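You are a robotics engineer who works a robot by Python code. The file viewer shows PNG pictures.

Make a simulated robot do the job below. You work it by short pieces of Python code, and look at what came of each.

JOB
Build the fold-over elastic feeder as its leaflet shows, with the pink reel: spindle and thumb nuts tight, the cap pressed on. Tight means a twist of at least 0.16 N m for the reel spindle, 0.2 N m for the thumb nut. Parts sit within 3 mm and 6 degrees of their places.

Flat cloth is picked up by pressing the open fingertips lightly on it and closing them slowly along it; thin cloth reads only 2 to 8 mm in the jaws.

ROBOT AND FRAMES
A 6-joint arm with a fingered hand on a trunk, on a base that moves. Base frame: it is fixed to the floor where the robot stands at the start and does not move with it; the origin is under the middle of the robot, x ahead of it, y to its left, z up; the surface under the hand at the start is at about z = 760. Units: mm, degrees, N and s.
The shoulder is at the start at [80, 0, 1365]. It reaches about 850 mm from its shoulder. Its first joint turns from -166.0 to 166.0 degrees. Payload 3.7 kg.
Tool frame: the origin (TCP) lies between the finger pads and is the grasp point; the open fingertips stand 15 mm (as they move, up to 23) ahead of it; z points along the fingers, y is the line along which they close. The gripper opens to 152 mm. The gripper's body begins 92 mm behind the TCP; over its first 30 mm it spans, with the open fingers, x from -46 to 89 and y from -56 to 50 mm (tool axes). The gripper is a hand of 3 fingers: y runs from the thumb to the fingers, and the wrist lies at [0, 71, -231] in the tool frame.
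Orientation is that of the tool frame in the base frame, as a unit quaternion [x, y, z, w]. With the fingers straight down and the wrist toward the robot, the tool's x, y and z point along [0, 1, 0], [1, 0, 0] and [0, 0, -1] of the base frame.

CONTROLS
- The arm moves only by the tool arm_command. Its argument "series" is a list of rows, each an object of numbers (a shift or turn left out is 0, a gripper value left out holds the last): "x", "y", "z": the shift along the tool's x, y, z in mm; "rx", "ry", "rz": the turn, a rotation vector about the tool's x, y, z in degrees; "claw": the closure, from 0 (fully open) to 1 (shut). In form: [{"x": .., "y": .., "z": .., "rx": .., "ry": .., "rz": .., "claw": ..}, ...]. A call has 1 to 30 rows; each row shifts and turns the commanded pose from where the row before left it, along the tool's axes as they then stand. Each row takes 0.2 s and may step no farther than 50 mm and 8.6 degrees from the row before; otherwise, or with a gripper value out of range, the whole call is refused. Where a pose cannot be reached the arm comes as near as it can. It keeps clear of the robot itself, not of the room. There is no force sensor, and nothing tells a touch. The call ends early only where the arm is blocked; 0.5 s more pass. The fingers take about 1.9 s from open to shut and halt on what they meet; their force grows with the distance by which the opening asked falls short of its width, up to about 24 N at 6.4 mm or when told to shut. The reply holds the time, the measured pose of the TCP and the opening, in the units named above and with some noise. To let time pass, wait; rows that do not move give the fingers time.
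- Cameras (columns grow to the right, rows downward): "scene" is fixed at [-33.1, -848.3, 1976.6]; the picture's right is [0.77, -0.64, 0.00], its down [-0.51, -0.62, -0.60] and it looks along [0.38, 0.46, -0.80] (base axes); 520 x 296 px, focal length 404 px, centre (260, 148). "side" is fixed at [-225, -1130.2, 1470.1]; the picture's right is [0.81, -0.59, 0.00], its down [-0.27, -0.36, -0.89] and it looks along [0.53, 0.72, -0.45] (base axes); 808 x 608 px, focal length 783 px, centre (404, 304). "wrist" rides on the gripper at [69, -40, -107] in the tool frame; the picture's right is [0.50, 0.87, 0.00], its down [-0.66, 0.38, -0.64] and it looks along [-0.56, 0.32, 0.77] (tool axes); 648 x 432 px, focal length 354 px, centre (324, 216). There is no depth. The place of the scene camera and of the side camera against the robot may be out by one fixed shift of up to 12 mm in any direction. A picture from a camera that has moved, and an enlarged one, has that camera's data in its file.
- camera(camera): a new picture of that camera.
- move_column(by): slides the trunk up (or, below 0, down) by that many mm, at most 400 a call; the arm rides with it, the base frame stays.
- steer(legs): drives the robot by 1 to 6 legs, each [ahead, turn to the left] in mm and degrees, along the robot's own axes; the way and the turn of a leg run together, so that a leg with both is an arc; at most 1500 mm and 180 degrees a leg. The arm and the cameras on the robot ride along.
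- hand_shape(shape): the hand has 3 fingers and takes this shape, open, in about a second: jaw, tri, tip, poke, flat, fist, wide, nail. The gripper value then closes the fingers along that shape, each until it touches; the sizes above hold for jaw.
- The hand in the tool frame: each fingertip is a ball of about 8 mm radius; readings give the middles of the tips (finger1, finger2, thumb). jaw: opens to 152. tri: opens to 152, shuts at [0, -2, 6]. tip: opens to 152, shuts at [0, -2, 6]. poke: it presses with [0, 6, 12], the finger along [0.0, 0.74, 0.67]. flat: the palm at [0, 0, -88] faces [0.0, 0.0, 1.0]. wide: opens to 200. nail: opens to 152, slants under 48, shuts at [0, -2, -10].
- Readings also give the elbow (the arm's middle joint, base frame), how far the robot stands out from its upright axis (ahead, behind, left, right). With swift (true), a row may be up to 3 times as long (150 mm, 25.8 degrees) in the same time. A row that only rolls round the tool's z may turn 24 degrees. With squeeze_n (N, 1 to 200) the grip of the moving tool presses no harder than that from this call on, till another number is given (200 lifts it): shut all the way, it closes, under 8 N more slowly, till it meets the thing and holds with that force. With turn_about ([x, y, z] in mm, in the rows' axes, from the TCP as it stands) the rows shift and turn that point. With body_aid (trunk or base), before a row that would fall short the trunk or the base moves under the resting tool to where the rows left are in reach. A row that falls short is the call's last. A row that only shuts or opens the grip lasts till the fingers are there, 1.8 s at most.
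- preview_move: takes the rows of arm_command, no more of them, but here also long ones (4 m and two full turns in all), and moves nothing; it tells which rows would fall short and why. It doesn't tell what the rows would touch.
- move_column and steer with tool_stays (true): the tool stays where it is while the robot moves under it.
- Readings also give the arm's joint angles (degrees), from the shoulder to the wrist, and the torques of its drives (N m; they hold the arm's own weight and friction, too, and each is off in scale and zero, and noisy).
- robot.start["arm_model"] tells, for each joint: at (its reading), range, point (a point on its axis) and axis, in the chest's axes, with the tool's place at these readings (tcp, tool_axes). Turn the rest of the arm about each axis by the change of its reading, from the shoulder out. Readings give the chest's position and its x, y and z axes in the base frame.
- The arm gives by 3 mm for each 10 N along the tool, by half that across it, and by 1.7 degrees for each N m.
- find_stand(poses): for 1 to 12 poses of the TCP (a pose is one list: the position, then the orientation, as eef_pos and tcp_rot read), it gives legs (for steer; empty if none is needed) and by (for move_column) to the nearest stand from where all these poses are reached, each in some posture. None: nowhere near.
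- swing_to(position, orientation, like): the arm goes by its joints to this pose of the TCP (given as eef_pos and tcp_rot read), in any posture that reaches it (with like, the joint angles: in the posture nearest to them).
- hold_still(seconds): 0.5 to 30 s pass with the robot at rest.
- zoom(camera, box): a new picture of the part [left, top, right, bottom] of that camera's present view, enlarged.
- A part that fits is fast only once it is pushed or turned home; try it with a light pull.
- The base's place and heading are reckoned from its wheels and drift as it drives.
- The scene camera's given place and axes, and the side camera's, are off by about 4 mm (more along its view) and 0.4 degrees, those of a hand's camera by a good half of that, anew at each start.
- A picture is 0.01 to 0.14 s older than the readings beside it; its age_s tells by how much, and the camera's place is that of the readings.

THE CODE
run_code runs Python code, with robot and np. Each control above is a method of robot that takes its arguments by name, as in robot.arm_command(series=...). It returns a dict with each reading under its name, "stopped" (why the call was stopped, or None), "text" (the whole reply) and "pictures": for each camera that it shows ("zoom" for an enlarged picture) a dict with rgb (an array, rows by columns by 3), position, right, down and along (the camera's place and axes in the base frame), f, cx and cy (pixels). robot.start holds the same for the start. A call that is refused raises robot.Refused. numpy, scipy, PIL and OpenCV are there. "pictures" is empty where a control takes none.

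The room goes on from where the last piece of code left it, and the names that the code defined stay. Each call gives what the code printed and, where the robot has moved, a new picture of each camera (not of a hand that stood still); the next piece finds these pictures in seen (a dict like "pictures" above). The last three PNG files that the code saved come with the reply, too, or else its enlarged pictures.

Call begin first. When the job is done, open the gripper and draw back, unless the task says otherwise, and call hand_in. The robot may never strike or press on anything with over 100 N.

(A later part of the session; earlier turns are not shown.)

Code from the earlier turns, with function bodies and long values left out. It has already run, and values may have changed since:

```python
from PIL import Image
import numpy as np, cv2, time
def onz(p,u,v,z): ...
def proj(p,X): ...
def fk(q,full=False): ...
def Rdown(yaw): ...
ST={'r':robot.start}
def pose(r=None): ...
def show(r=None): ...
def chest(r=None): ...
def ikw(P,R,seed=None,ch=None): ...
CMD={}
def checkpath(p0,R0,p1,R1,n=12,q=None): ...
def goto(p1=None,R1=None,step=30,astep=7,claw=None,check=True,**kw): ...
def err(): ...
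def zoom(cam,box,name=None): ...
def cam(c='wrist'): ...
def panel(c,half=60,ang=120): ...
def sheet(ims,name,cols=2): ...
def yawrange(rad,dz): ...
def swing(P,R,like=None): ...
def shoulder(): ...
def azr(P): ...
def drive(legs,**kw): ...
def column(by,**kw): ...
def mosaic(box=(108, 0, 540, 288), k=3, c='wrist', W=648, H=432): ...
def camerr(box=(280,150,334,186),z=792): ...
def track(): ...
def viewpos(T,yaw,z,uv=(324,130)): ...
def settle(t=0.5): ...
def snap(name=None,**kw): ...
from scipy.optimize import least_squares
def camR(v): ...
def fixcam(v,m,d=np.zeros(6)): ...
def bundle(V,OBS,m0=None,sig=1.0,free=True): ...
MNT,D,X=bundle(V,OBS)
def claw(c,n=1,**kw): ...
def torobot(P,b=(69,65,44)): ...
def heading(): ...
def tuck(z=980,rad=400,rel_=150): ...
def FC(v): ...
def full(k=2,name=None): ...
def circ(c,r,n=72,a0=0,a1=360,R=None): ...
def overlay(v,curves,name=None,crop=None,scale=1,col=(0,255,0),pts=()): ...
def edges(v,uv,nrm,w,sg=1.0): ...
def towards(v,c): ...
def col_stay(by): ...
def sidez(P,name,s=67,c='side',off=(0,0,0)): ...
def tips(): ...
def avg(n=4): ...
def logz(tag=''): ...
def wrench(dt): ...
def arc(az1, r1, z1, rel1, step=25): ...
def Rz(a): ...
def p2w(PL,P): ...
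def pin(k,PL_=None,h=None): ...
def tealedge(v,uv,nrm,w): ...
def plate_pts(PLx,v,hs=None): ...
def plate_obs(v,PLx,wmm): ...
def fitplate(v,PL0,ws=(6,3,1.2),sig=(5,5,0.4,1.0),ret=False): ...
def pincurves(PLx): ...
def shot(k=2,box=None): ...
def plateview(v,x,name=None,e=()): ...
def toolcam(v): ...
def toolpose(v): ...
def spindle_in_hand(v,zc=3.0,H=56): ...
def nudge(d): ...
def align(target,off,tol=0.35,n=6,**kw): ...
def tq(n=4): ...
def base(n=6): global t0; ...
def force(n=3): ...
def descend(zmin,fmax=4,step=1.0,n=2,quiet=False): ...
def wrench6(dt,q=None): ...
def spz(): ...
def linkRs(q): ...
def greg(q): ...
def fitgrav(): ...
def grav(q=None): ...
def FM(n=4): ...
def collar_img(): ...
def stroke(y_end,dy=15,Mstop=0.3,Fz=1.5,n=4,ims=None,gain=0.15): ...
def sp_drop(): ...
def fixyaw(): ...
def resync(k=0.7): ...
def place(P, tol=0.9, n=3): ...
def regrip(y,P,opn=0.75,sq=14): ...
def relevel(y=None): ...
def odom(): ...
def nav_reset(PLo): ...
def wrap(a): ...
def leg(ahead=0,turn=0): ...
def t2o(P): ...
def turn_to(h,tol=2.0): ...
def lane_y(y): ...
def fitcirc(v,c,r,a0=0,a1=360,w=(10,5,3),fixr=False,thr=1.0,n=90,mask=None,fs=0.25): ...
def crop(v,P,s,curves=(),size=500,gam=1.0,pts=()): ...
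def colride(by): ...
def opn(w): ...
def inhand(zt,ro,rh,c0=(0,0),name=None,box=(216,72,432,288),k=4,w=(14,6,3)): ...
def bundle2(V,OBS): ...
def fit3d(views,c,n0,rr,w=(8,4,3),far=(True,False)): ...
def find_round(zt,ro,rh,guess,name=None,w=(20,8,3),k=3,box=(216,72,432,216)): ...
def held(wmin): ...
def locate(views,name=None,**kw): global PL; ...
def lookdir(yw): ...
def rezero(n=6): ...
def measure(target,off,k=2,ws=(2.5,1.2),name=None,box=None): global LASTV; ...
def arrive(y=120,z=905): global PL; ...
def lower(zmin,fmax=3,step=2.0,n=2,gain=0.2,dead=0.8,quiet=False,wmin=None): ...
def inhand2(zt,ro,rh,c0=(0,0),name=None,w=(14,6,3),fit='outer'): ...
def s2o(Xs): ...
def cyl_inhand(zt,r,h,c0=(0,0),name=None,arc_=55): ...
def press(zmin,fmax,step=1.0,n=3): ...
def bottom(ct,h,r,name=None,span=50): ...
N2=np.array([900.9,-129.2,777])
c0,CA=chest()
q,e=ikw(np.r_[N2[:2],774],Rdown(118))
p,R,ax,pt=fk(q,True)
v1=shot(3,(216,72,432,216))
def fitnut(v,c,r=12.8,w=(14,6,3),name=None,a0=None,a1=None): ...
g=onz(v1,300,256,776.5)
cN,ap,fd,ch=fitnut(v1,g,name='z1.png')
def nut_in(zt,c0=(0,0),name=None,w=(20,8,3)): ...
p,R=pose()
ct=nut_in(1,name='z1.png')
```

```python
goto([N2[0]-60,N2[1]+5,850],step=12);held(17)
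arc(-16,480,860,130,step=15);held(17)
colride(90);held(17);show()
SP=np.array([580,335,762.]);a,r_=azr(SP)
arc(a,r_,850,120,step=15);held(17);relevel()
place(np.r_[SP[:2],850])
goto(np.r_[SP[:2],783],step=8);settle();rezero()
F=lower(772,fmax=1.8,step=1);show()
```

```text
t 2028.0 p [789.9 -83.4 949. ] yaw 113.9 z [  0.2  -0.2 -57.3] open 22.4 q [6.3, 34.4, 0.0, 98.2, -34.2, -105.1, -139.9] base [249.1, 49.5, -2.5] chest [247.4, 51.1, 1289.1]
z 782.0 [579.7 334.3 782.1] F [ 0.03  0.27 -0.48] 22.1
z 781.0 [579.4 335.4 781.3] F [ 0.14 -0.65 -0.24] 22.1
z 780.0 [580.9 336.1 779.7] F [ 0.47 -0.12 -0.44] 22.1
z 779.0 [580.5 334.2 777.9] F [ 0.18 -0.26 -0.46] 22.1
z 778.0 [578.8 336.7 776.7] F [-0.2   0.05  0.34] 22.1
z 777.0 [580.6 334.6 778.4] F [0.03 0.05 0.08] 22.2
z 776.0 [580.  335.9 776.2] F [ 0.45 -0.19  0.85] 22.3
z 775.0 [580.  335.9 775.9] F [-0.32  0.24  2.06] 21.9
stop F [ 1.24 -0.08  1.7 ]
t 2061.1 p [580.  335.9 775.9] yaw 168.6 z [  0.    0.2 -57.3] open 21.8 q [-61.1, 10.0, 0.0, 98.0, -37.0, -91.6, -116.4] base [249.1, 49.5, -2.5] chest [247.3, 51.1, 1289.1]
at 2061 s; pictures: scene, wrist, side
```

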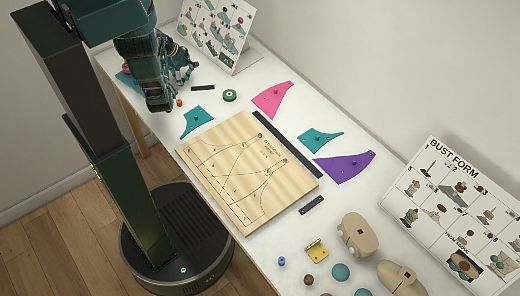

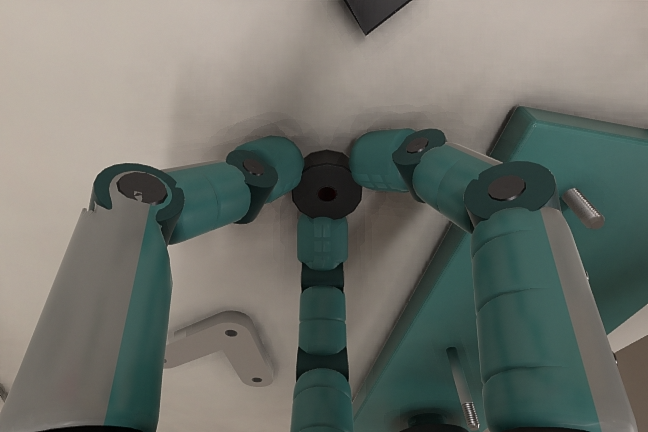

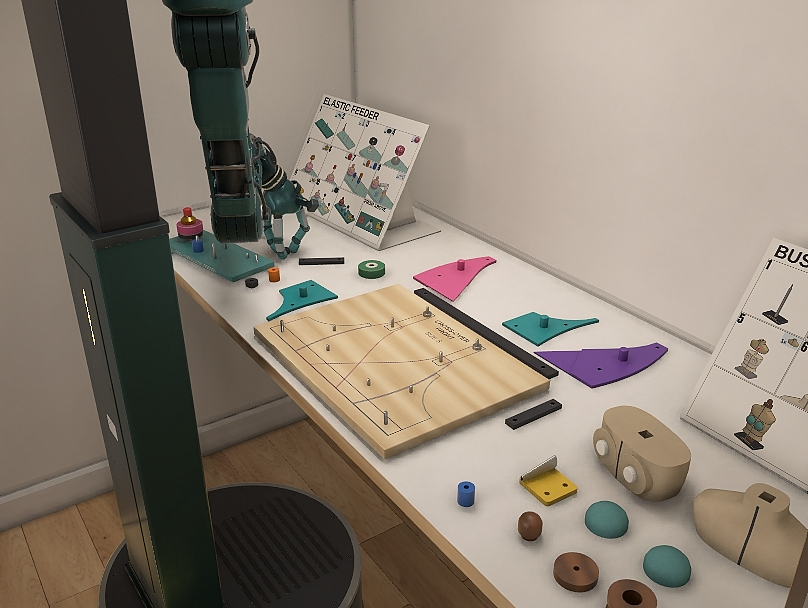

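```python
nudge([0,0,0.8]);opn(42);settle();resync(.7)
NUT2=(pose()[0]+pose()[1]@ct)*[1,1,0]+[0,0,776.5];print(NUT2)
goto(np.r_[CMD['p'][:2],900],step=12);settle()
print(ST['r']['trunk travel left (down, up)'])
c0,CA=chest();s=shoulder()
def relrange(r,z,cz,az=60):
    ok=[]
    for rel in range(55,176,10):
        q,e=ikw([s[0]+r*np.cos(np.radians(az)),s[1]+r*np.sin(np.radians(az)),z],Rdown(az+rel),ch=(np.r_[c0[:2],cz],CA))
        if e<0.3: ok.append(rel)
    return (min(ok),max(ok)) if ok else None
for r_ in [220,250,310,350,400,565,640]:
    print(r_,[(cz,relrange(r_,780,cz),relrange(r_,860,cz)) for cz in ([1300,1380,1450] if r_<450 else [1240,1180,1120])])
```

```text
[577.09 335.61 776.5 ]
[-649.0, 191.0]
220 [(1300, (95, 165), (115, 165)), (1380, (75, 175), (95, 165)), (1450, (55, 175), (75, 175))]
250 [(1300, (95, 165), (115, 165)), (1380, (65, 175), (95, 165)), (1450, (55, 175), (75, 175))]
310 [(1300, (85, 165), (115, 165)), (1380, (65, 175), (85, 165)), (1450, (55, 175), (65, 175))]
350 [(1300, (85, 165), (105, 165)), (1380, (55, 165), (85, 165)), (1450, (55, 175), (55, 165))]
400 [(1300, (75, 165), (95, 165)), (1380, (55, 165), (75, 165)), (1450, (85, 175), (55, 165))]
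565 [(1240, (105, 165), (75, 165)), (1180, (85, 165), (65, 165)), (1120, (75, 165), (95, 165))]
640 [(1240, None, (145, 165)), (1180, (155, 165), (135, 165)), (1120, (135, 165), (125, 165))]
at 2067 s; pictures: scene, wrist, side
```

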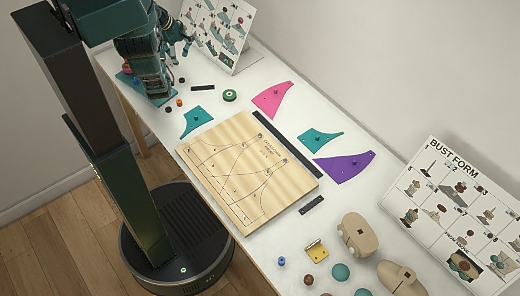

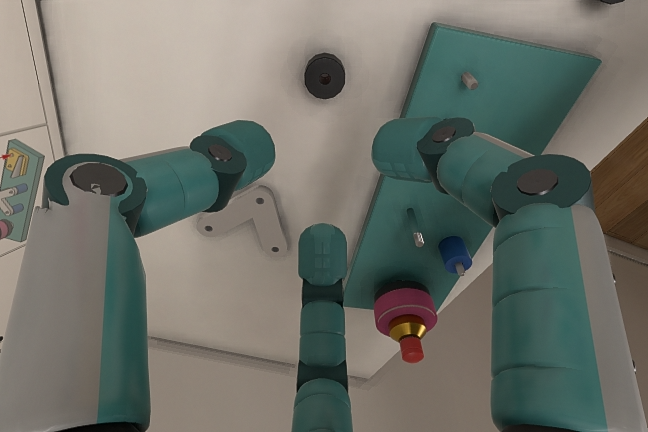

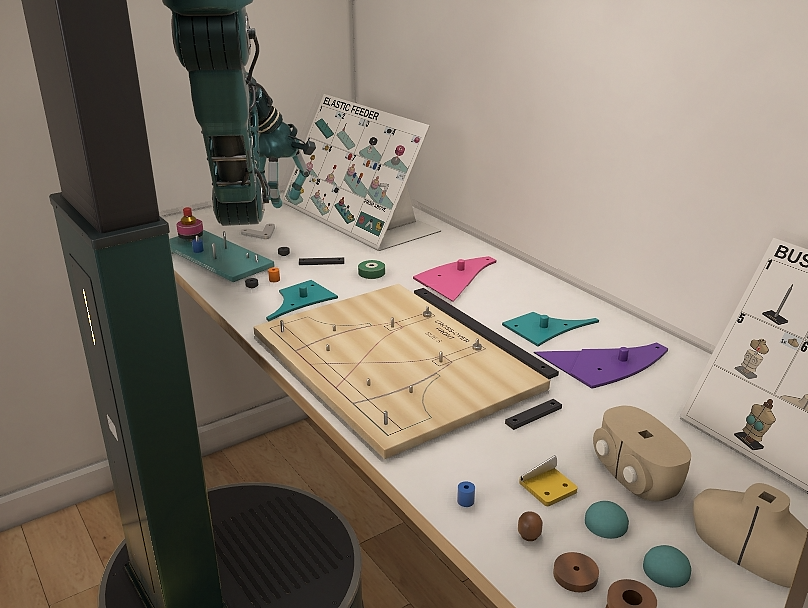

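```python
B2=t2o([317,-526,786.3]);FD=t2o([420,-583,770]);print(B2,azr(B2),FD,azr(FD))
goto(np.r_[CMD['p'][:2],930],step=15)
a,r_=azr(B2)
arc(0,480,930,130)
arc(a,500,930,130)
col_stay(-90);resync(1.0)
goto(np.r_[B2[:2],880],a+130,step=20);relevel();settle();show()
v1=shot();Image.fromarray(v1['rgb']).save('z1.png');print(proj(v1,B2),proj(v1,FD))
```

```text
[ 353.46 -518.65  786.3 ] (np.float64(-87.36020870118118), np.float64(567.1794301925088)) [ 454.83 -578.5   770.  ] (np.float64(-78.49581414470192), np.float64(639.2667477840955))
Traceback (most recent call last):
  File "code116", line 3, in <module>
    goto(np.r_[CMD['p'][:2],930],step=15)
    ~~~~^^^^^^^^^^^^^^^^^^^^^^^^^^^^^^^^^
  File "code7", line 29, in goto
    if 'would fall short' in t: raise RuntimeError(t)
                                ^^^^^^^^^^^^^^^^^^^^^
RuntimeError: would fall short: row 1 (row 1: joint 5 at its end (1 is at the shoulder); short by 7.0 mm and 0.0 degrees; the last pose is in reach with the trunk moved by 50.0 mm; with body_aid the robot looks for a place from which the rows are in reach)
fingertips at the last pose, as now bent (base frame): [[561.0, 313.0, 925.0], [571.0, 363.0, 925.0], [609.0, 330.0, 925.0]]
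at 2067 s; pictures: scene, wrist, side
```

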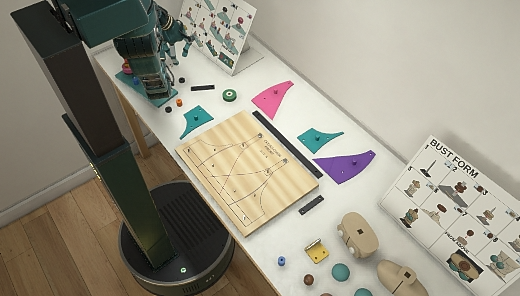

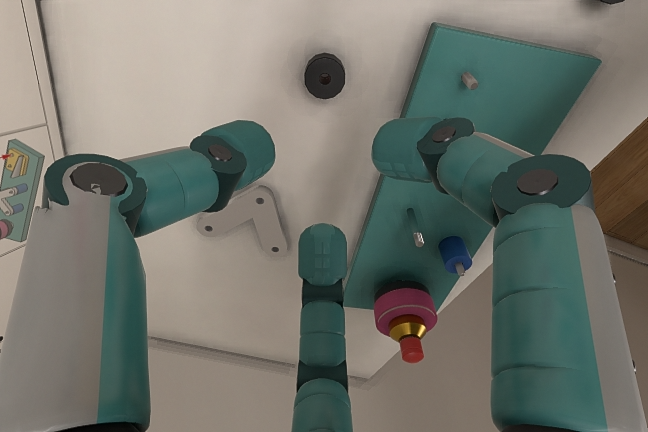

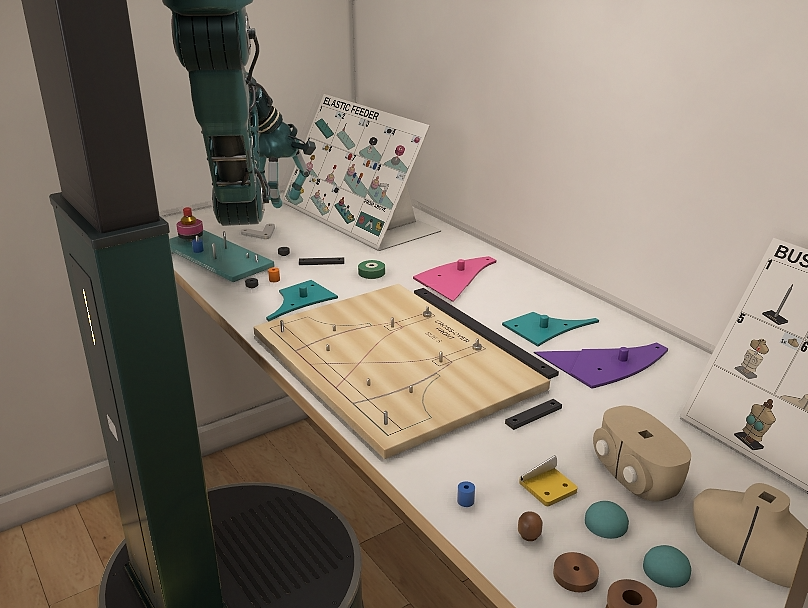

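```python
a,r_=azr(B2)
arc(25,470,905,132)
arc(a,500,905,132)
col_stay(-90);resync(1.0)
goto(np.r_[B2[:2],880],a+130,step=20);relevel();settle();show()
v1=shot();Image.fromarray(v1['rgb']).save('z1.png');print(proj(v1,B2),proj(v1,FD))
```

```text
col [248.4, 50.3, 1201.4] (array([ 0.04, -0.36,  1.  ]), array([ 0.24,  0.27, -0.03]))
t 2085.2 p [ 351.9 -517.3  877.2] yaw 42.4 z [ -0.2   0.2 -57.3] open 41.9 q [79.2, 48.9, 0.0, 72.1, -32.4, -95.1, -134.6] base [249.1, 49.5, -2.5] chest [248.4, 50.3, 1201.5]
[641.22 203.63] [577.15 459.94]
at 2086 s; pictures: scene, wrist, side, z1.png
```

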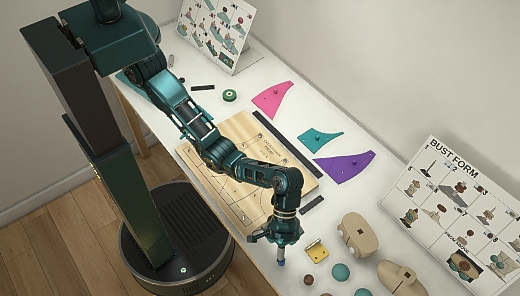

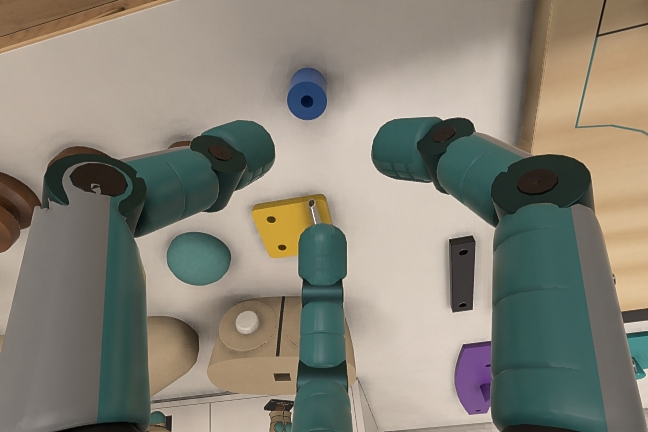

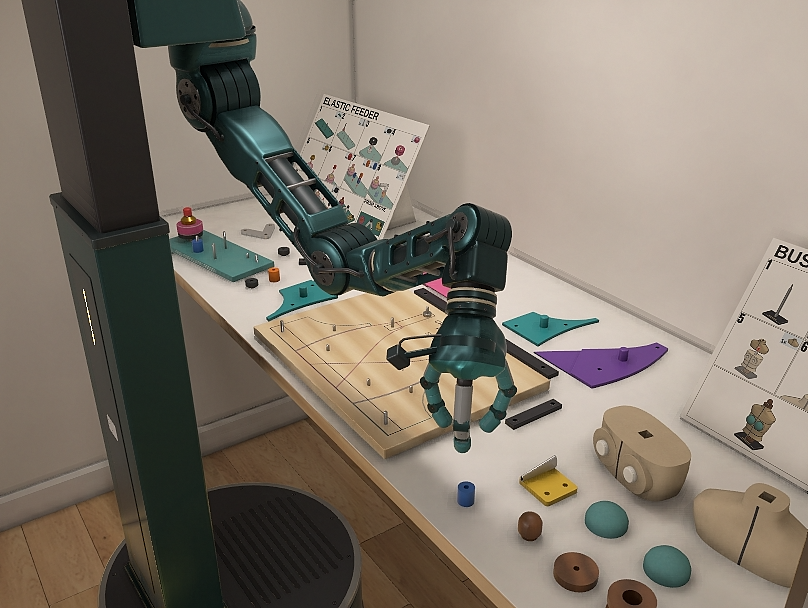

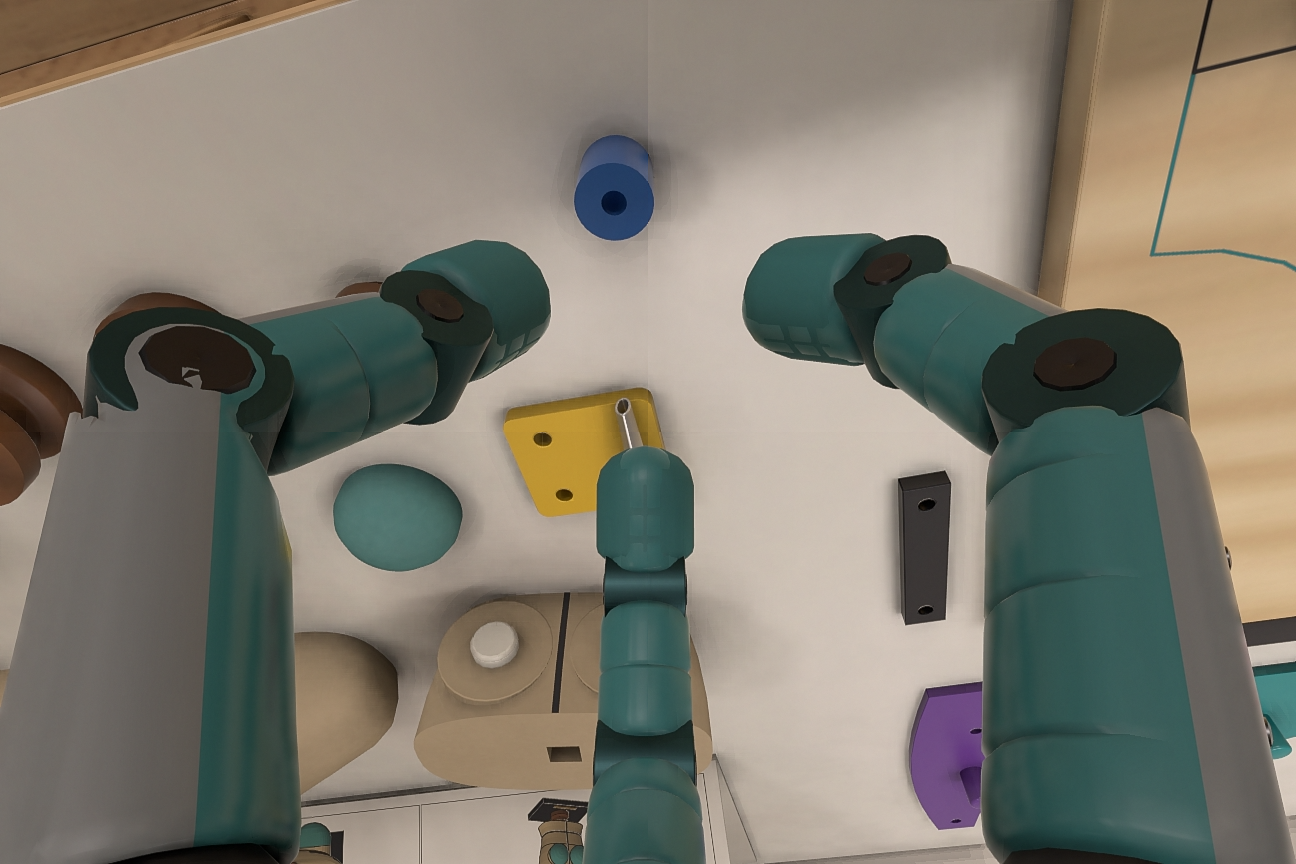

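```python
def pick_roller(g,name='z1.png',ro=11.43):
    opn(44)
    goto(np.r_[g[:2],825],step=15);relevel();settle()
    c,rel=find_round(786.3,ro,3.7,g)
    nudge(np.r_[rel[:2],0])
    goto(np.r_[CMD['p'][:2],783+CMD['p'][2]-pose()[0][2]],step=8,check=False);settle()
    ct_pre=inhand2(-3.5,ro,3.7,w=(24,10,4));p,R=pose()
    if np.linalg.norm(ct_pre[:2])>4: raise RuntimeError('off')
    nudge(R@np.r_[ct_pre[:2]-[0.8,0.8],0]);settle()
    claw(1.0,squeeze_n=12);settle();held(12)
    goto(CMD['p']+[0,0,30],step=5,check=False);settle();held(12)
    ct=inhand2(-4,ro,3.7,c0=(1,1.5),w=(24,10,4));cbm=bottom(ct,24.3,ro,name)
    return ct,cbm
B2=onz(v1,614,203,786.3);print(B2)
FDv=v1
ct,cbm=pick_roller(B2)
```

```text
[ 350.95 -526.06  786.3 ]
hole [ 350.05 -525.64  786.3 ] 1.0 outer [ 350.03 -525.63  786.3 ] 11.41 1.0 rel [  0.11   0.63 -35.69]
hole [ 2.55 -0.84 -3.5 ] 3.59 1.0 outer [ 2.57 -0.85 -3.5 ] 11.15 1.0 -> top centre [ 0.88  0.14 -0.9 ] open 43.5
hole [ 2.03  0.86 -4.  ] 3.61 1.0 outer [ 2.04  0.83 -4.  ] 11.22 0.97 -> top centre [ 0.78  1.63 -2.07] open 18.2
bottom [ 0.6   1.55 22.23] 1.0 tilt deg [-0.43 -0.18]
at 2097 s; pictures: scene, wrist, side, z1.png
```

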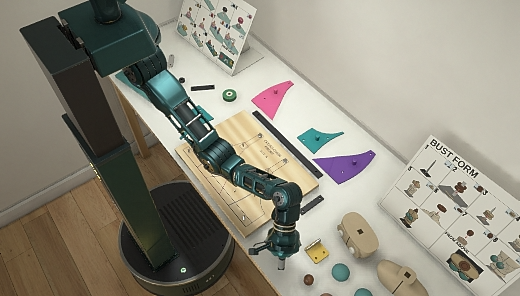

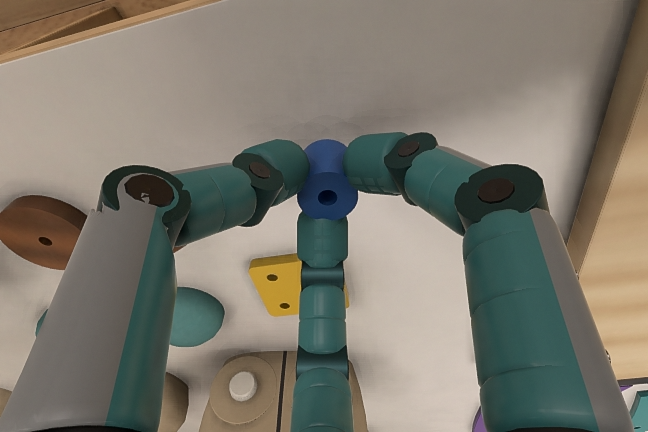

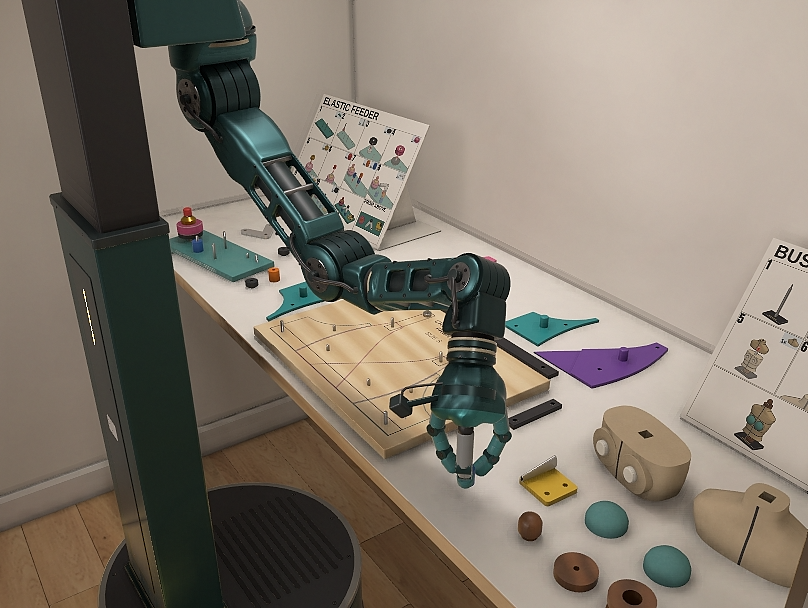

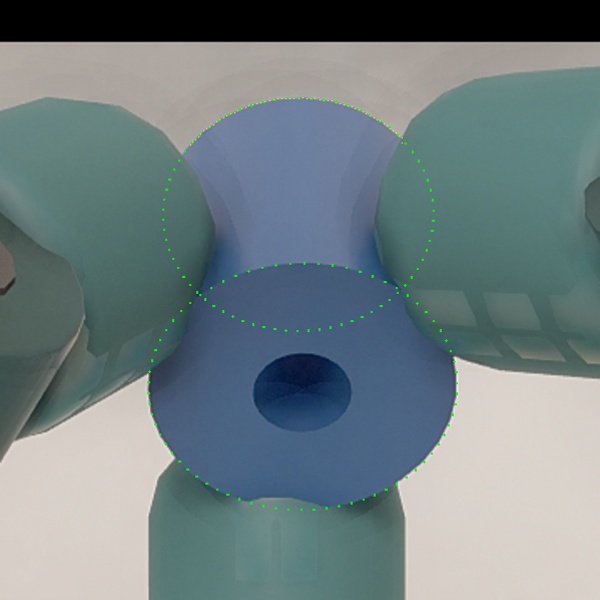

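```python
OFF=cbm.copy()
a0,r0=azr(CMD['p'])
arc(a0,500,850,132,step=12);held(12)
colride(170);held(12);show()
arc(20,430,900,125,step=18);held(12)
PB=pin('B');yw=190
goto(np.r_[(PB-Rdown(yw)@OFF)[:2],890],yw,step=15,astep=5);relevel();held(12)
place(np.r_[(PB-Rdown(yw)@OFF)[:2],890])
goto(np.r_[CMD['p'][:2],PB[2]+OFF[2]+26],step=8)
ct=inhand2(-2,11.43,3.7,c0=(1,1.5),w=(24,10,4));cbm=bottom(ct,24.3,11.43);OFF=cbm.copy()
er,x,cnt=measure(lambda x:pin('B',x),OFF,ws=(6,3,1.2),name='z2.png');print(er,x,cnt);show()
```

```text
t 2102.1 p [ 347.1 -452.1 1017.3] yaw 44.5 z [ -0.1  -0.2 -57.3] open 17.9 q [78.8, 35.9, 0.0, 92.6, -32.2, -100.3, -139.5] base [249.1, 49.5, -2.5] chest [249.4, 50.8, 1369.2]
hole [ 0.23  1.59 -2.  ] 3.66 1.0 outer [ 0.24  1.61 -2.  ] 11.45 0.97 -> top centre [ 0.35  1.52 -2.18] open 18.5
bottom [ 0.45  1.72 22.12] 0.97 tilt deg [0.24 0.47]
[  1.25   0.55 -24.81] [451.53 414.74 778.11 -81.38] {(0, 1): 50, (0, -1): 83, (-1, 0): 7}
t 2126.6 p [431.6 376.  860.8] yaw -169.6 z [  0.2   0.  -57.3] open 18.5 q [-86.3, 4.5, 0.0, 106.2, -38.5, -95.8, -115.7] base [249.1, 49.5, -2.5] chest [248.3, 50.3, 1369.4]
at 2127 s; pictures: scene, wrist, side, z2.png
```

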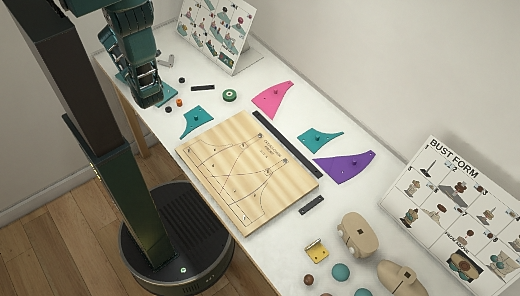

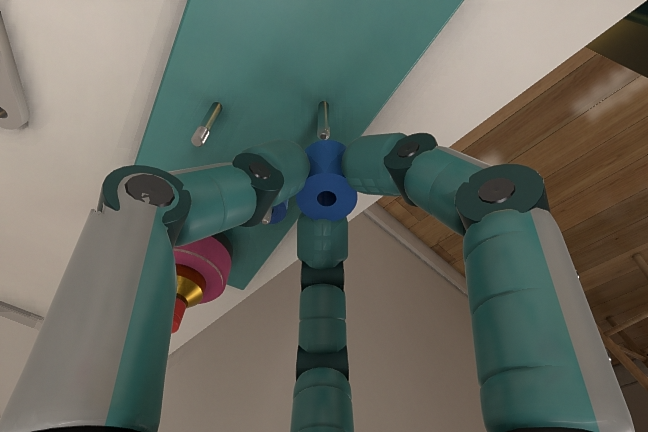

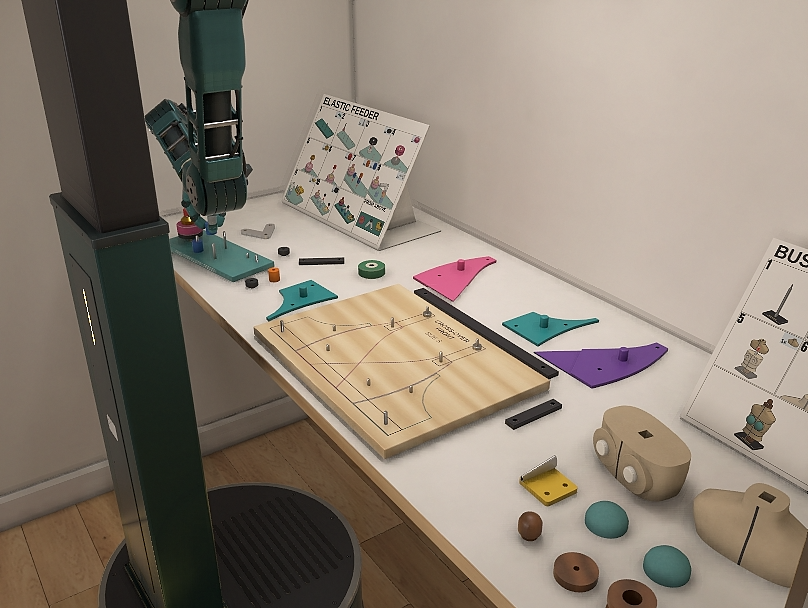

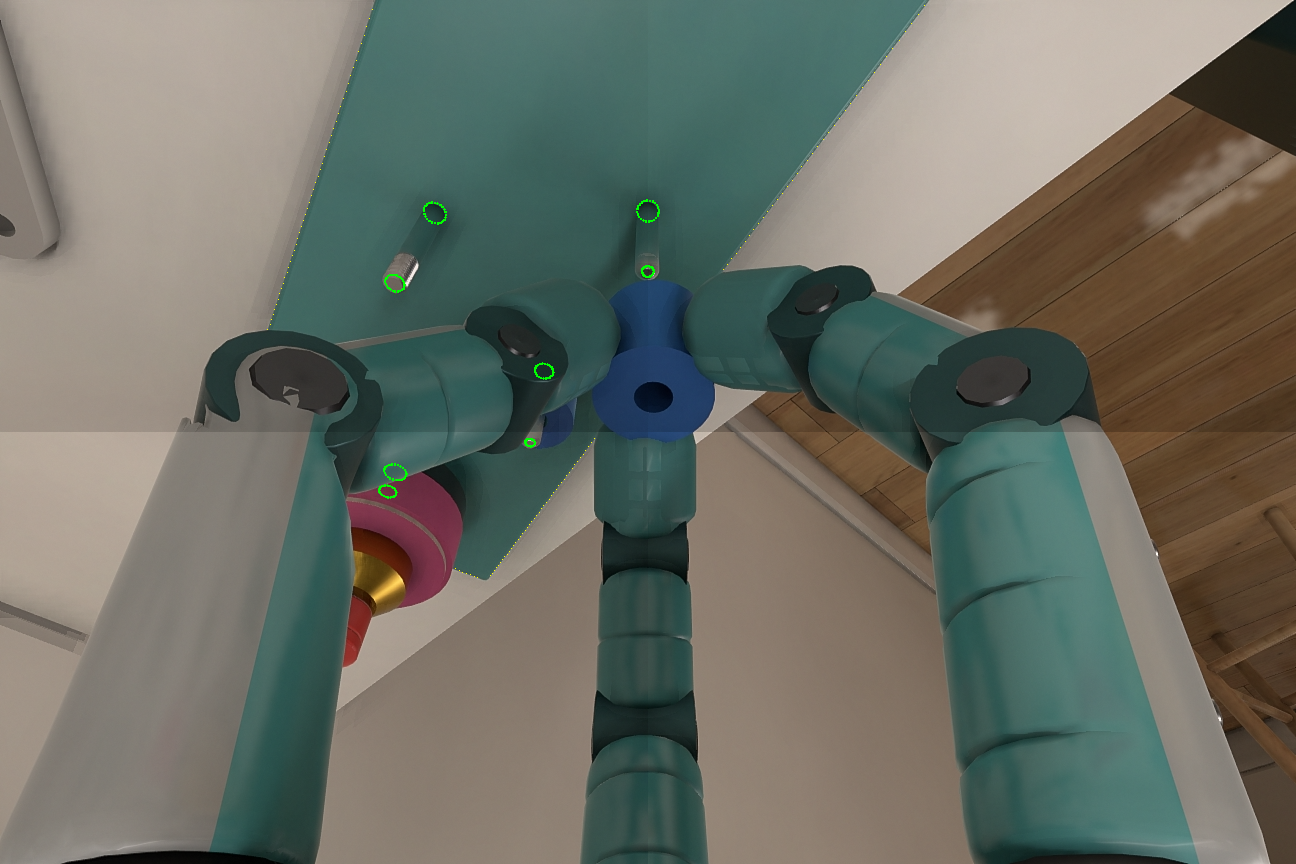

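```python
def seat_roller(k,er):
    nudge(np.r_[er[:2],0]);goto(CMD['p']+[0,0,er[2]+5],step=5,check=False)
    er=align(lambda x:pin(k,x),OFF,tol=.7,n=4)
    rezero()
    F=lower(CMD['p'][2]-12,fmax=2.5,step=1.5)
    if not F[2]<2: print('blocked at the tip');return False
    zs=778+OFF[2]
    F=lower(zs+3,fmax=2.5,step=3)
    if F[2]<2: F=lower(zs-5,fmax=2.0,step=1)
    print('bottom at',pose()[0][2]-OFF[2])
    return abs(pose()[0][2]-zs)<2
ok=seat_roller('B',er)
if ok:
    nudge([0,0,0.8]);opn(36);settle();resync(0.7)
    goto(np.r_[CMD['p'][:2],880],step=10,check=False)
show()
```

```text
align [-0.65 -0.48 -5.1 ] plate [452.36 415.23 777.77 -81.42] {(0, 1): 45, (0, -1): 76, (-1, 0): 7}
align [-0.68 -0.44 -5.21] plate [452.34 415.28 777.72 -81.42] {(0, 1): 45, (0, -1): 76, (-1, 0): 7}
align [-0.1   0.37 -5.06] plate [451.14 415.53 777.62 -81.45] {(0, 1): 45, (0, -1): 77, (-1, 0): 7}
z 840.6 [431.6 377.2 839.1] F [ 0.16 -0.33 -0.12] 18.4
z 839.1 [433.3 376.2 838.1] F [-0.07  0.24 -0.5 ] 19.1
z 837.6 [432.2 377.5 837.3] F [-0.42  0.25 -0.47] 19.1
z 836.1 [431.6 376.6 836.1] F [ 0.53 -0.44  1.3 ] 19.1
z 834.6 [432.1 377.2 835.3] F [-0.08  0.03 -0.5 ] 18.7
z 833.1 [432.7 377.6 832.4] F [ 0.63 -0.18  0.2 ] 18.7
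z 831.6 [433.9 377.1 832.2] F [ 0.44 -0.1   0.54] 18.7
z 830.1 [434.7 377.3 831. ] F [-0.82  0.96 -0.04] 18.5
z 827.1 [433.6 376.4 829.5] F [ 0.19 -0.22 -0.4 ] 19.5
z 824.1 [433.3 376.9 823.7] F [0.57 0.19 0.2 ] 19.4
z 821.1 [432.1 376.1 822.2] F [-0.47  0.99 -1.16] 19.4
z 818.1 [431.7 376.2 818.8] F [ 0.4   0.4  -0.13] 19.4
z 815.1 [433.3 376.7 814.1] F [ 0.6   0.5  -0.73] 19.4
z 812.1 [432.4 377.  812. ] F [ 0.71 -0.43 -0.53] 19.4
z 809.1 [433.9 376.9 809.5] F [-0.06 -1.23 -0.16] 19.4
z 806.1 [432.  377.6 805.6] F [-0.28 -0.34  0.44] 19.4
z 803.1 [431.7 376.2 802.4] F [ 1.52  3.64 -1.37] 19.0
z 803.1 [432.8 375.9 801. ] F [0.7  0.   0.68] 18.7
z 802.1 [432.8 377.  801. ] F [ 0.4   1.03 -0.64] 19.1
z 801.1 [432.8 377.1 801. ] F [ 1.23  0.44 -0.77] 19.1
z 800.1 [432.8 377.1 800.6] F [-0.09 -0.49  1.32] 19.2
z 799.1 [433.5 376.4 799.5] F [0.68 0.27 3.77] 19.3
stop F [ 0.29 -0.4   4.89]
bottom at 777.2834200098081
t 2184.3 p [433.4 378.1 882. ] yaw -169.6 z [ -0.1  -0.3 -57.3] open 35.2 q [-85.9, 5.8, 0.0, 109.3, -38.5, -99.3, -118.9] base [249.1, 49.5, -2.5] chest [247.6, 50.4, 1369.2]
at 2184 s; pictures: scene, wrist, side, 3843_zoom.png, 3844_zoom.png, 3845_zoom.png
```

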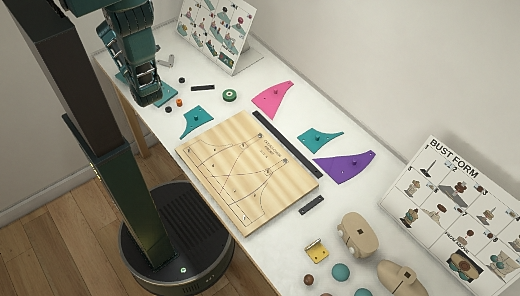

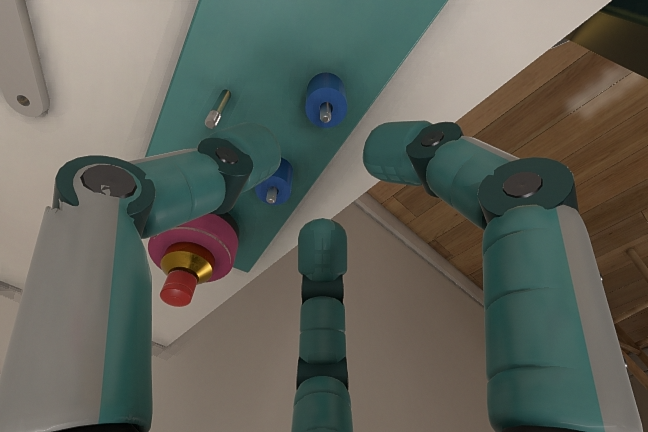

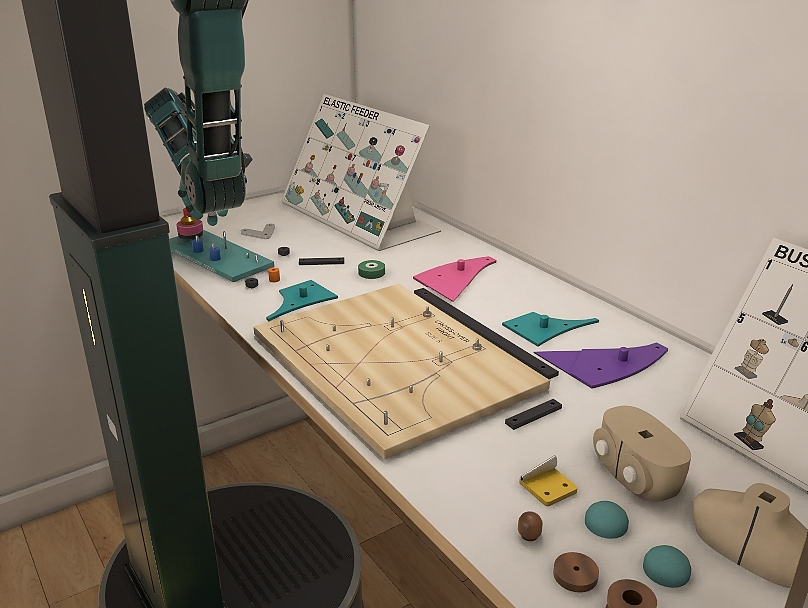

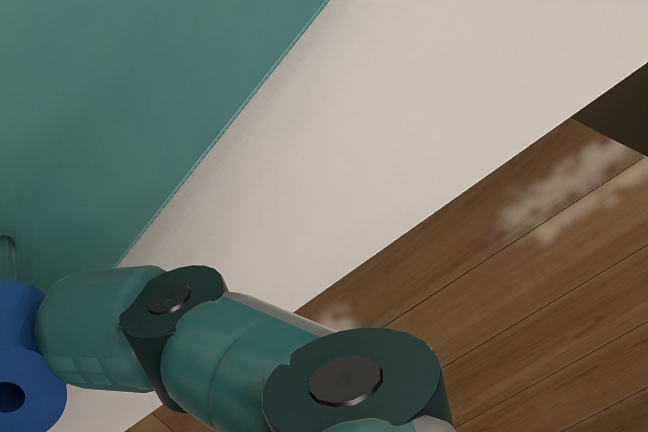

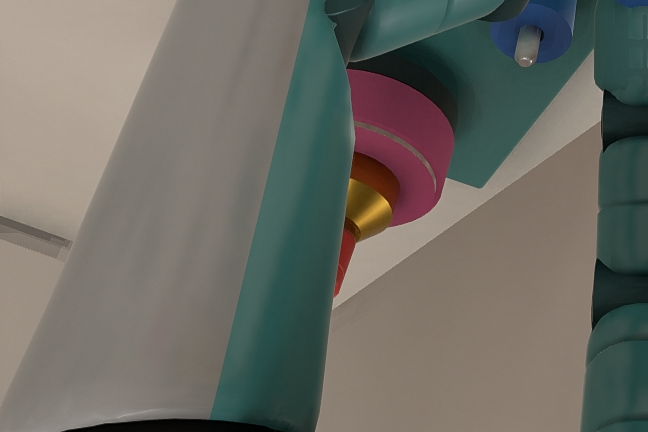

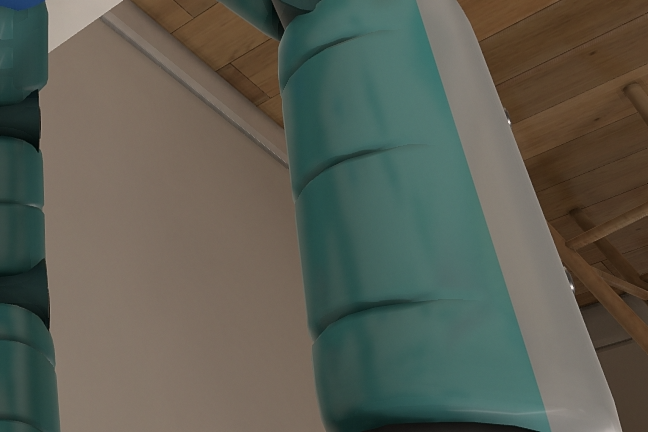

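```python
OR=s2o(X['orange'])
goto(np.r_[OR[:2],865],190,step=15);settle();show();print(ST['r']['elbow'])
ct,cbm=pick_roller(OR)
```

```text
t 2187.6 p [495.4 230.3 866.1] yaw -169.6 z [ -0.1  -0.3 -57.3] open 35.2 q [-62.8, -15.3, 0.0, 127.6, -29.7, -85.1, -134.9] base [249.1, 49.5, -2.5] chest [247.5, 50.3, 1369.2]
[300.2, -1.6, 1032.7]
hole [495.32 231.31 786.3 ] 1.0 outer [495.33 231.3  786.3 ] 11.45 1.0 rel [ -0.47  -1.24 -38.62]
hole [-0.85 -0.51 -3.5 ] 3.68 1.0 outer [-0.82 -0.51 -3.5 ] 11.53 1.0 -> top centre [-0.24 -0.85 -4.4 ] open 42.5
hole [-1.19  1.81 -4.  ] 3.69 1.0 outer [-1.2   1.78 -4.  ] 11.6 0.99 -> top centre [-0.15  1.2  -5.51] open 17.9
bottom [-0.49  0.97 18.79] 0.97 tilt deg [-0.78 -0.55]
at 2199 s; pictures: scene, wrist, side, z1.png
```

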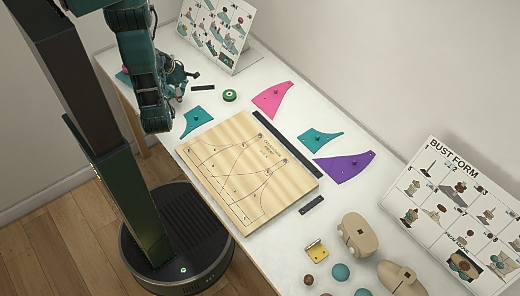

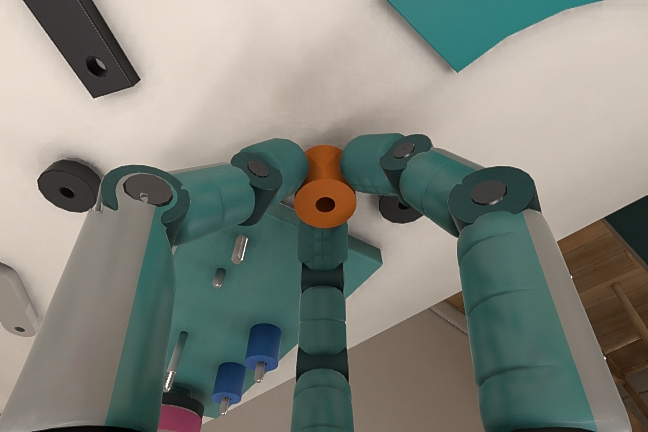

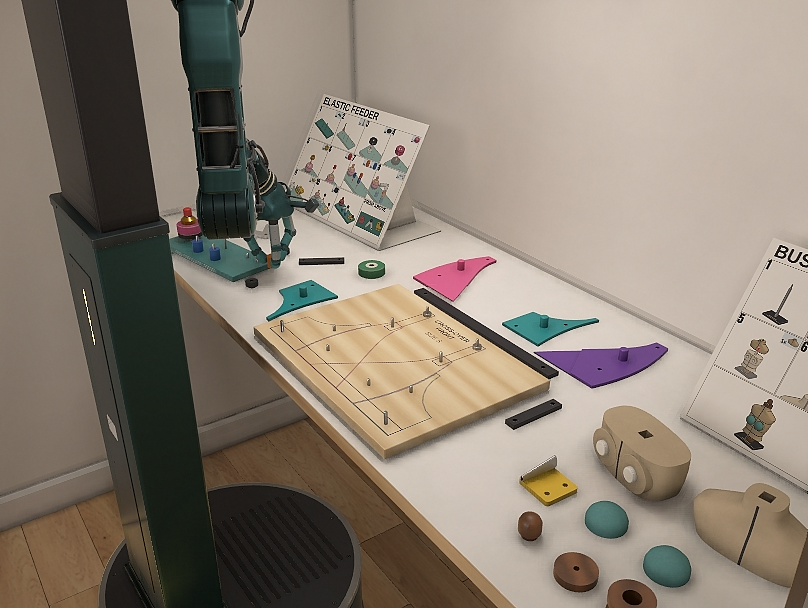

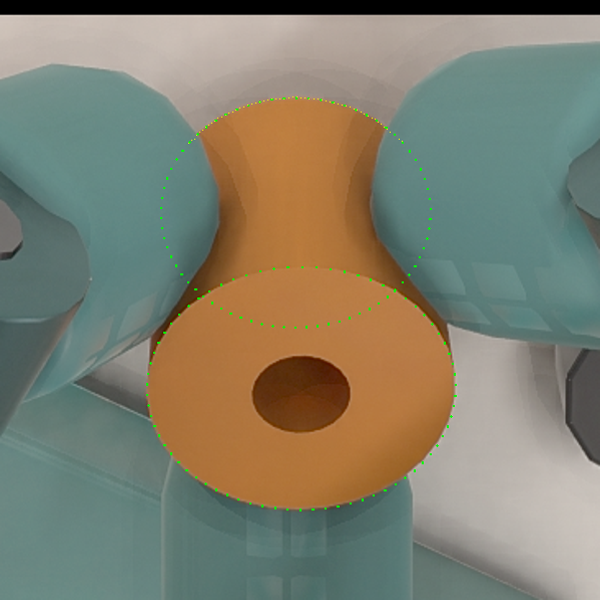

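```python
OFF=cbm.copy()
goto(np.r_[CMD['p'][:2],872],step=12)
PM=pin('M');yw=192
goto(np.r_[(PM-Rdown(yw)@OFF)[:2],872],yw,step=15,astep=5);relevel();held(12)
place(np.r_[(PM-Rdown(yw)@OFF)[:2],PM[2]+OFF[2]+26])
er,x,cnt=measure(lambda x:pin('M',x),OFF,ws=(6,3,1.2),name='z2.png');print(er,x,cnt);show()
```

```text
[  0.69  -0.25 -25.08] [452.02 415.74 778.07 -81.4 ] {(0, -1): 73, (-1, 0): 16}
t 2209.0 p [476.3 415.4 863. ] yaw -168.2 z [  0.1  -0.1 -57.3] open 18.8 q [-79.6, 11.8, 0.0, 97.1, -35.8, -89.9, -120.8] base [249.1, 49.5, -2.5] chest [247.6, 50.5, 1369.2]
at 2209 s; pictures: scene, wrist, side, z2.png
```

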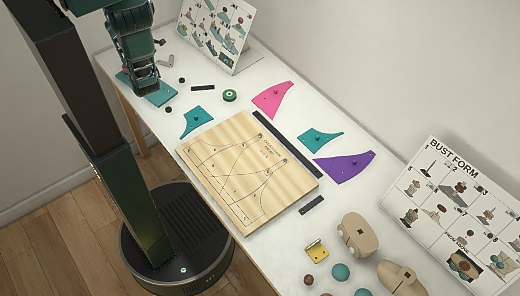

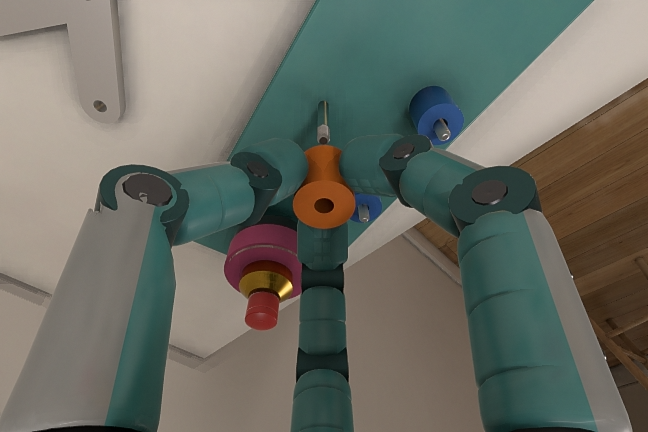

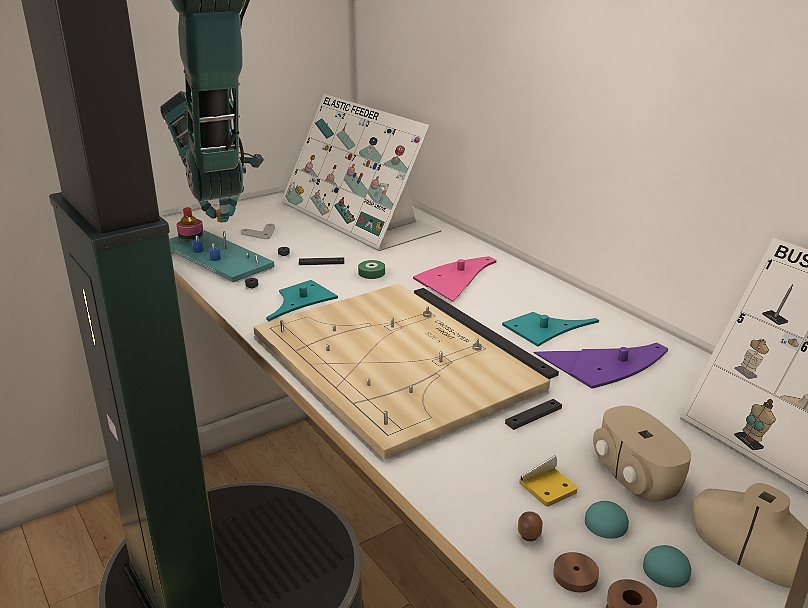

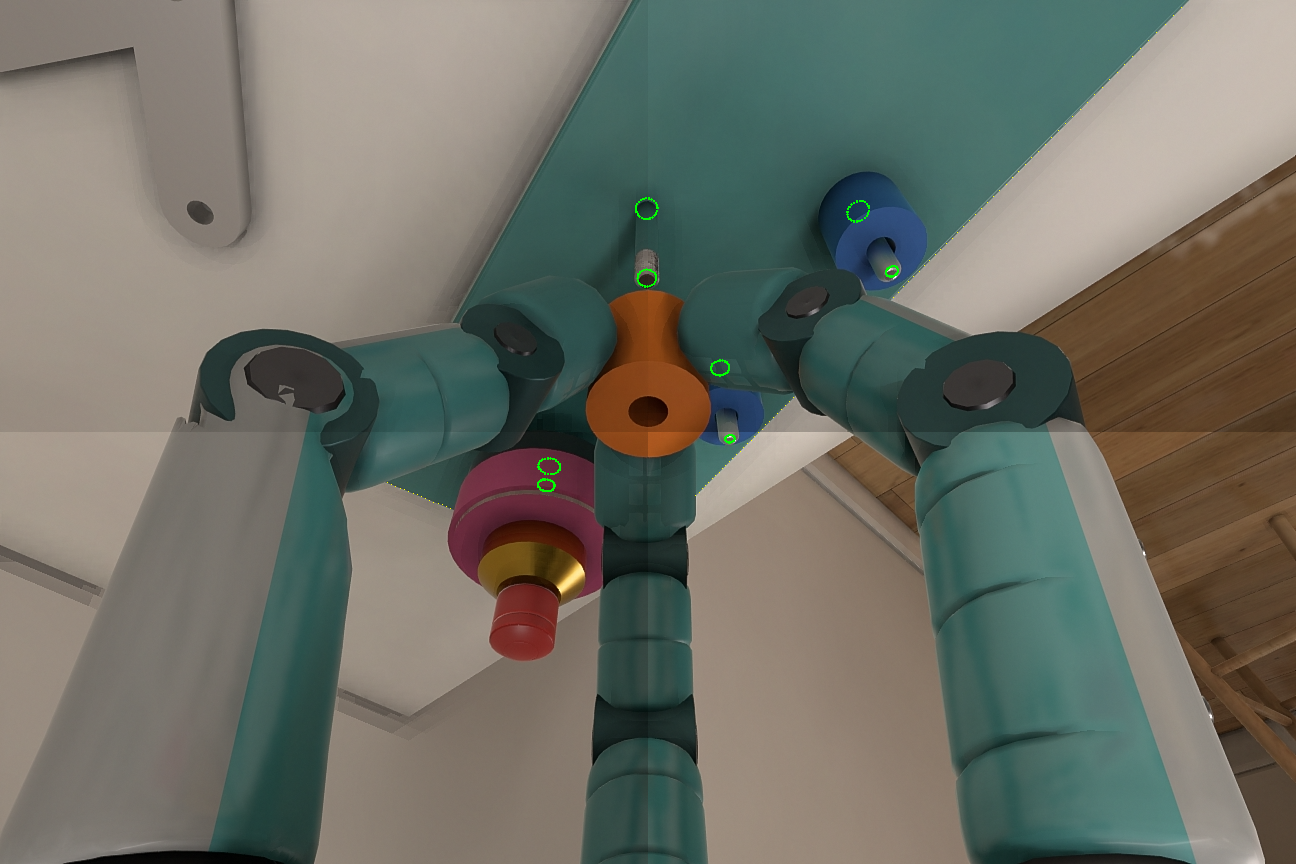

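```python
ok=seat_roller('M',er)
if ok:
    nudge([0,0,0.8]);opn(34);settle();resync(0.7)
    goto(np.r_[CMD['p'][:2],885],step=10,check=False)
show()
sidez([400,410,800],'z1.png',s=67)
```

```text
align [-0.93  0.54 -5.65] plate [452.28 415.73 777.92 -81.28] {(0, -1): 72, (-1, 0): 19}
align [-0.29 -0.18 -5.93] plate [452.61 414.57 776.92 -81.44] {(0, -1): 70, (-1, 0): 18}
z 841.7 [478.2 415.6 842.1] F [ 0.4  -0.15 -0.27] 17.4
z 840.2 [477.5 414.7 841.4] F [ 0.4  -0.33 -0.66] 17.4
z 838.7 [477.9 415.6 839.3] F [ 0.16 -0.07 -0.17] 17.4
z 837.2 [477.7 414.6 837.9] F [ 0.68 -0.39  0.63] 17.9
z 835.7 [476.2 415.3 836.6] F [ 0.67  0.57 -1.03] 18.2
z 834.2 [476.  415.5 834.7] F [-0.12 -0.58  0.6 ] 18.2
z 832.7 [476.9 415.8 834.4] F [ 0.08  0.02 -0.15] 18.2
z 831.2 [476.9 414.2 830.5] F [ 0.35 -1.42  0.42] 18.2
z 828.2 [478.3 413.1 829.7] F [ 1.16  1.   -0.26] 18.2
z 825.2 [477.5 414.9 826.8] F [ 0.36 -0.76  2.21] 18.3
z 822.2 [478.  414.7 822.7] F [ 0.37  0.77 -0.  ] 18.7
z 819.2 [478.  415.1 820. ] F [ 0.54 -0.54 -0.37] 18.7
z 816.2 [477.9 415.  817.9] F [-0.11 -0.21 -0.03] 18.8
z 813.2 [478.4 415.2 815.5] F [ 1.1   0.34 -0.47] 18.7
z 810.2 [478.6 413.8 810.8] F [ 0.01  0.64 -0.32] 18.1
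z 807.2 [477.7 415.4 808.4] F [0.16 0.06 0.47] 17.8
z 804.2 [477.4 413.8 805.7] F [ 0.97  0.81 -0.51] 18.6
z 801.2 [477.1 415.1 802. ] F [ 0.01 -0.25 -0.56] 18.8
z 799.8 [477.8 416.1 801.7] F [-0.12 -0.02  0.14] 18.3
z 798.8 [477.5 415.2 799.5] F [-0.4  -1.12  0.5 ] 19.2
z 797.8 [478.1 415.9 798.7] F [0.37 0.11 0.35] 18.9
z 796.8 [477.  413.7 797.4] F [ 0.88  0.36 -0.09] 19.0
z 795.8 [477.1 413.5 797. ] F [ 0.48 -0.66  0.33] 19.0
z 794.8 [477.4 413.8 796.5] F [ 0.78 -0.28  2.91] 18.3
stop F [1.24 0.58 1.7 ]
bottom at 777.7095993495321
t 2270.8 p [478.9 416.2 884.3] yaw -168.2 z [  0.1  -0.1 -57.3] open 35.6 q [-79.4, 12.8, 0.0, 100.5, -35.8, -93.2, -123.4] base [249.1, 49.5, -2.5] chest [247.6, 50.5, 1369.2]
at 2271 s; pictures: scene, wrist, side, z1.png
```

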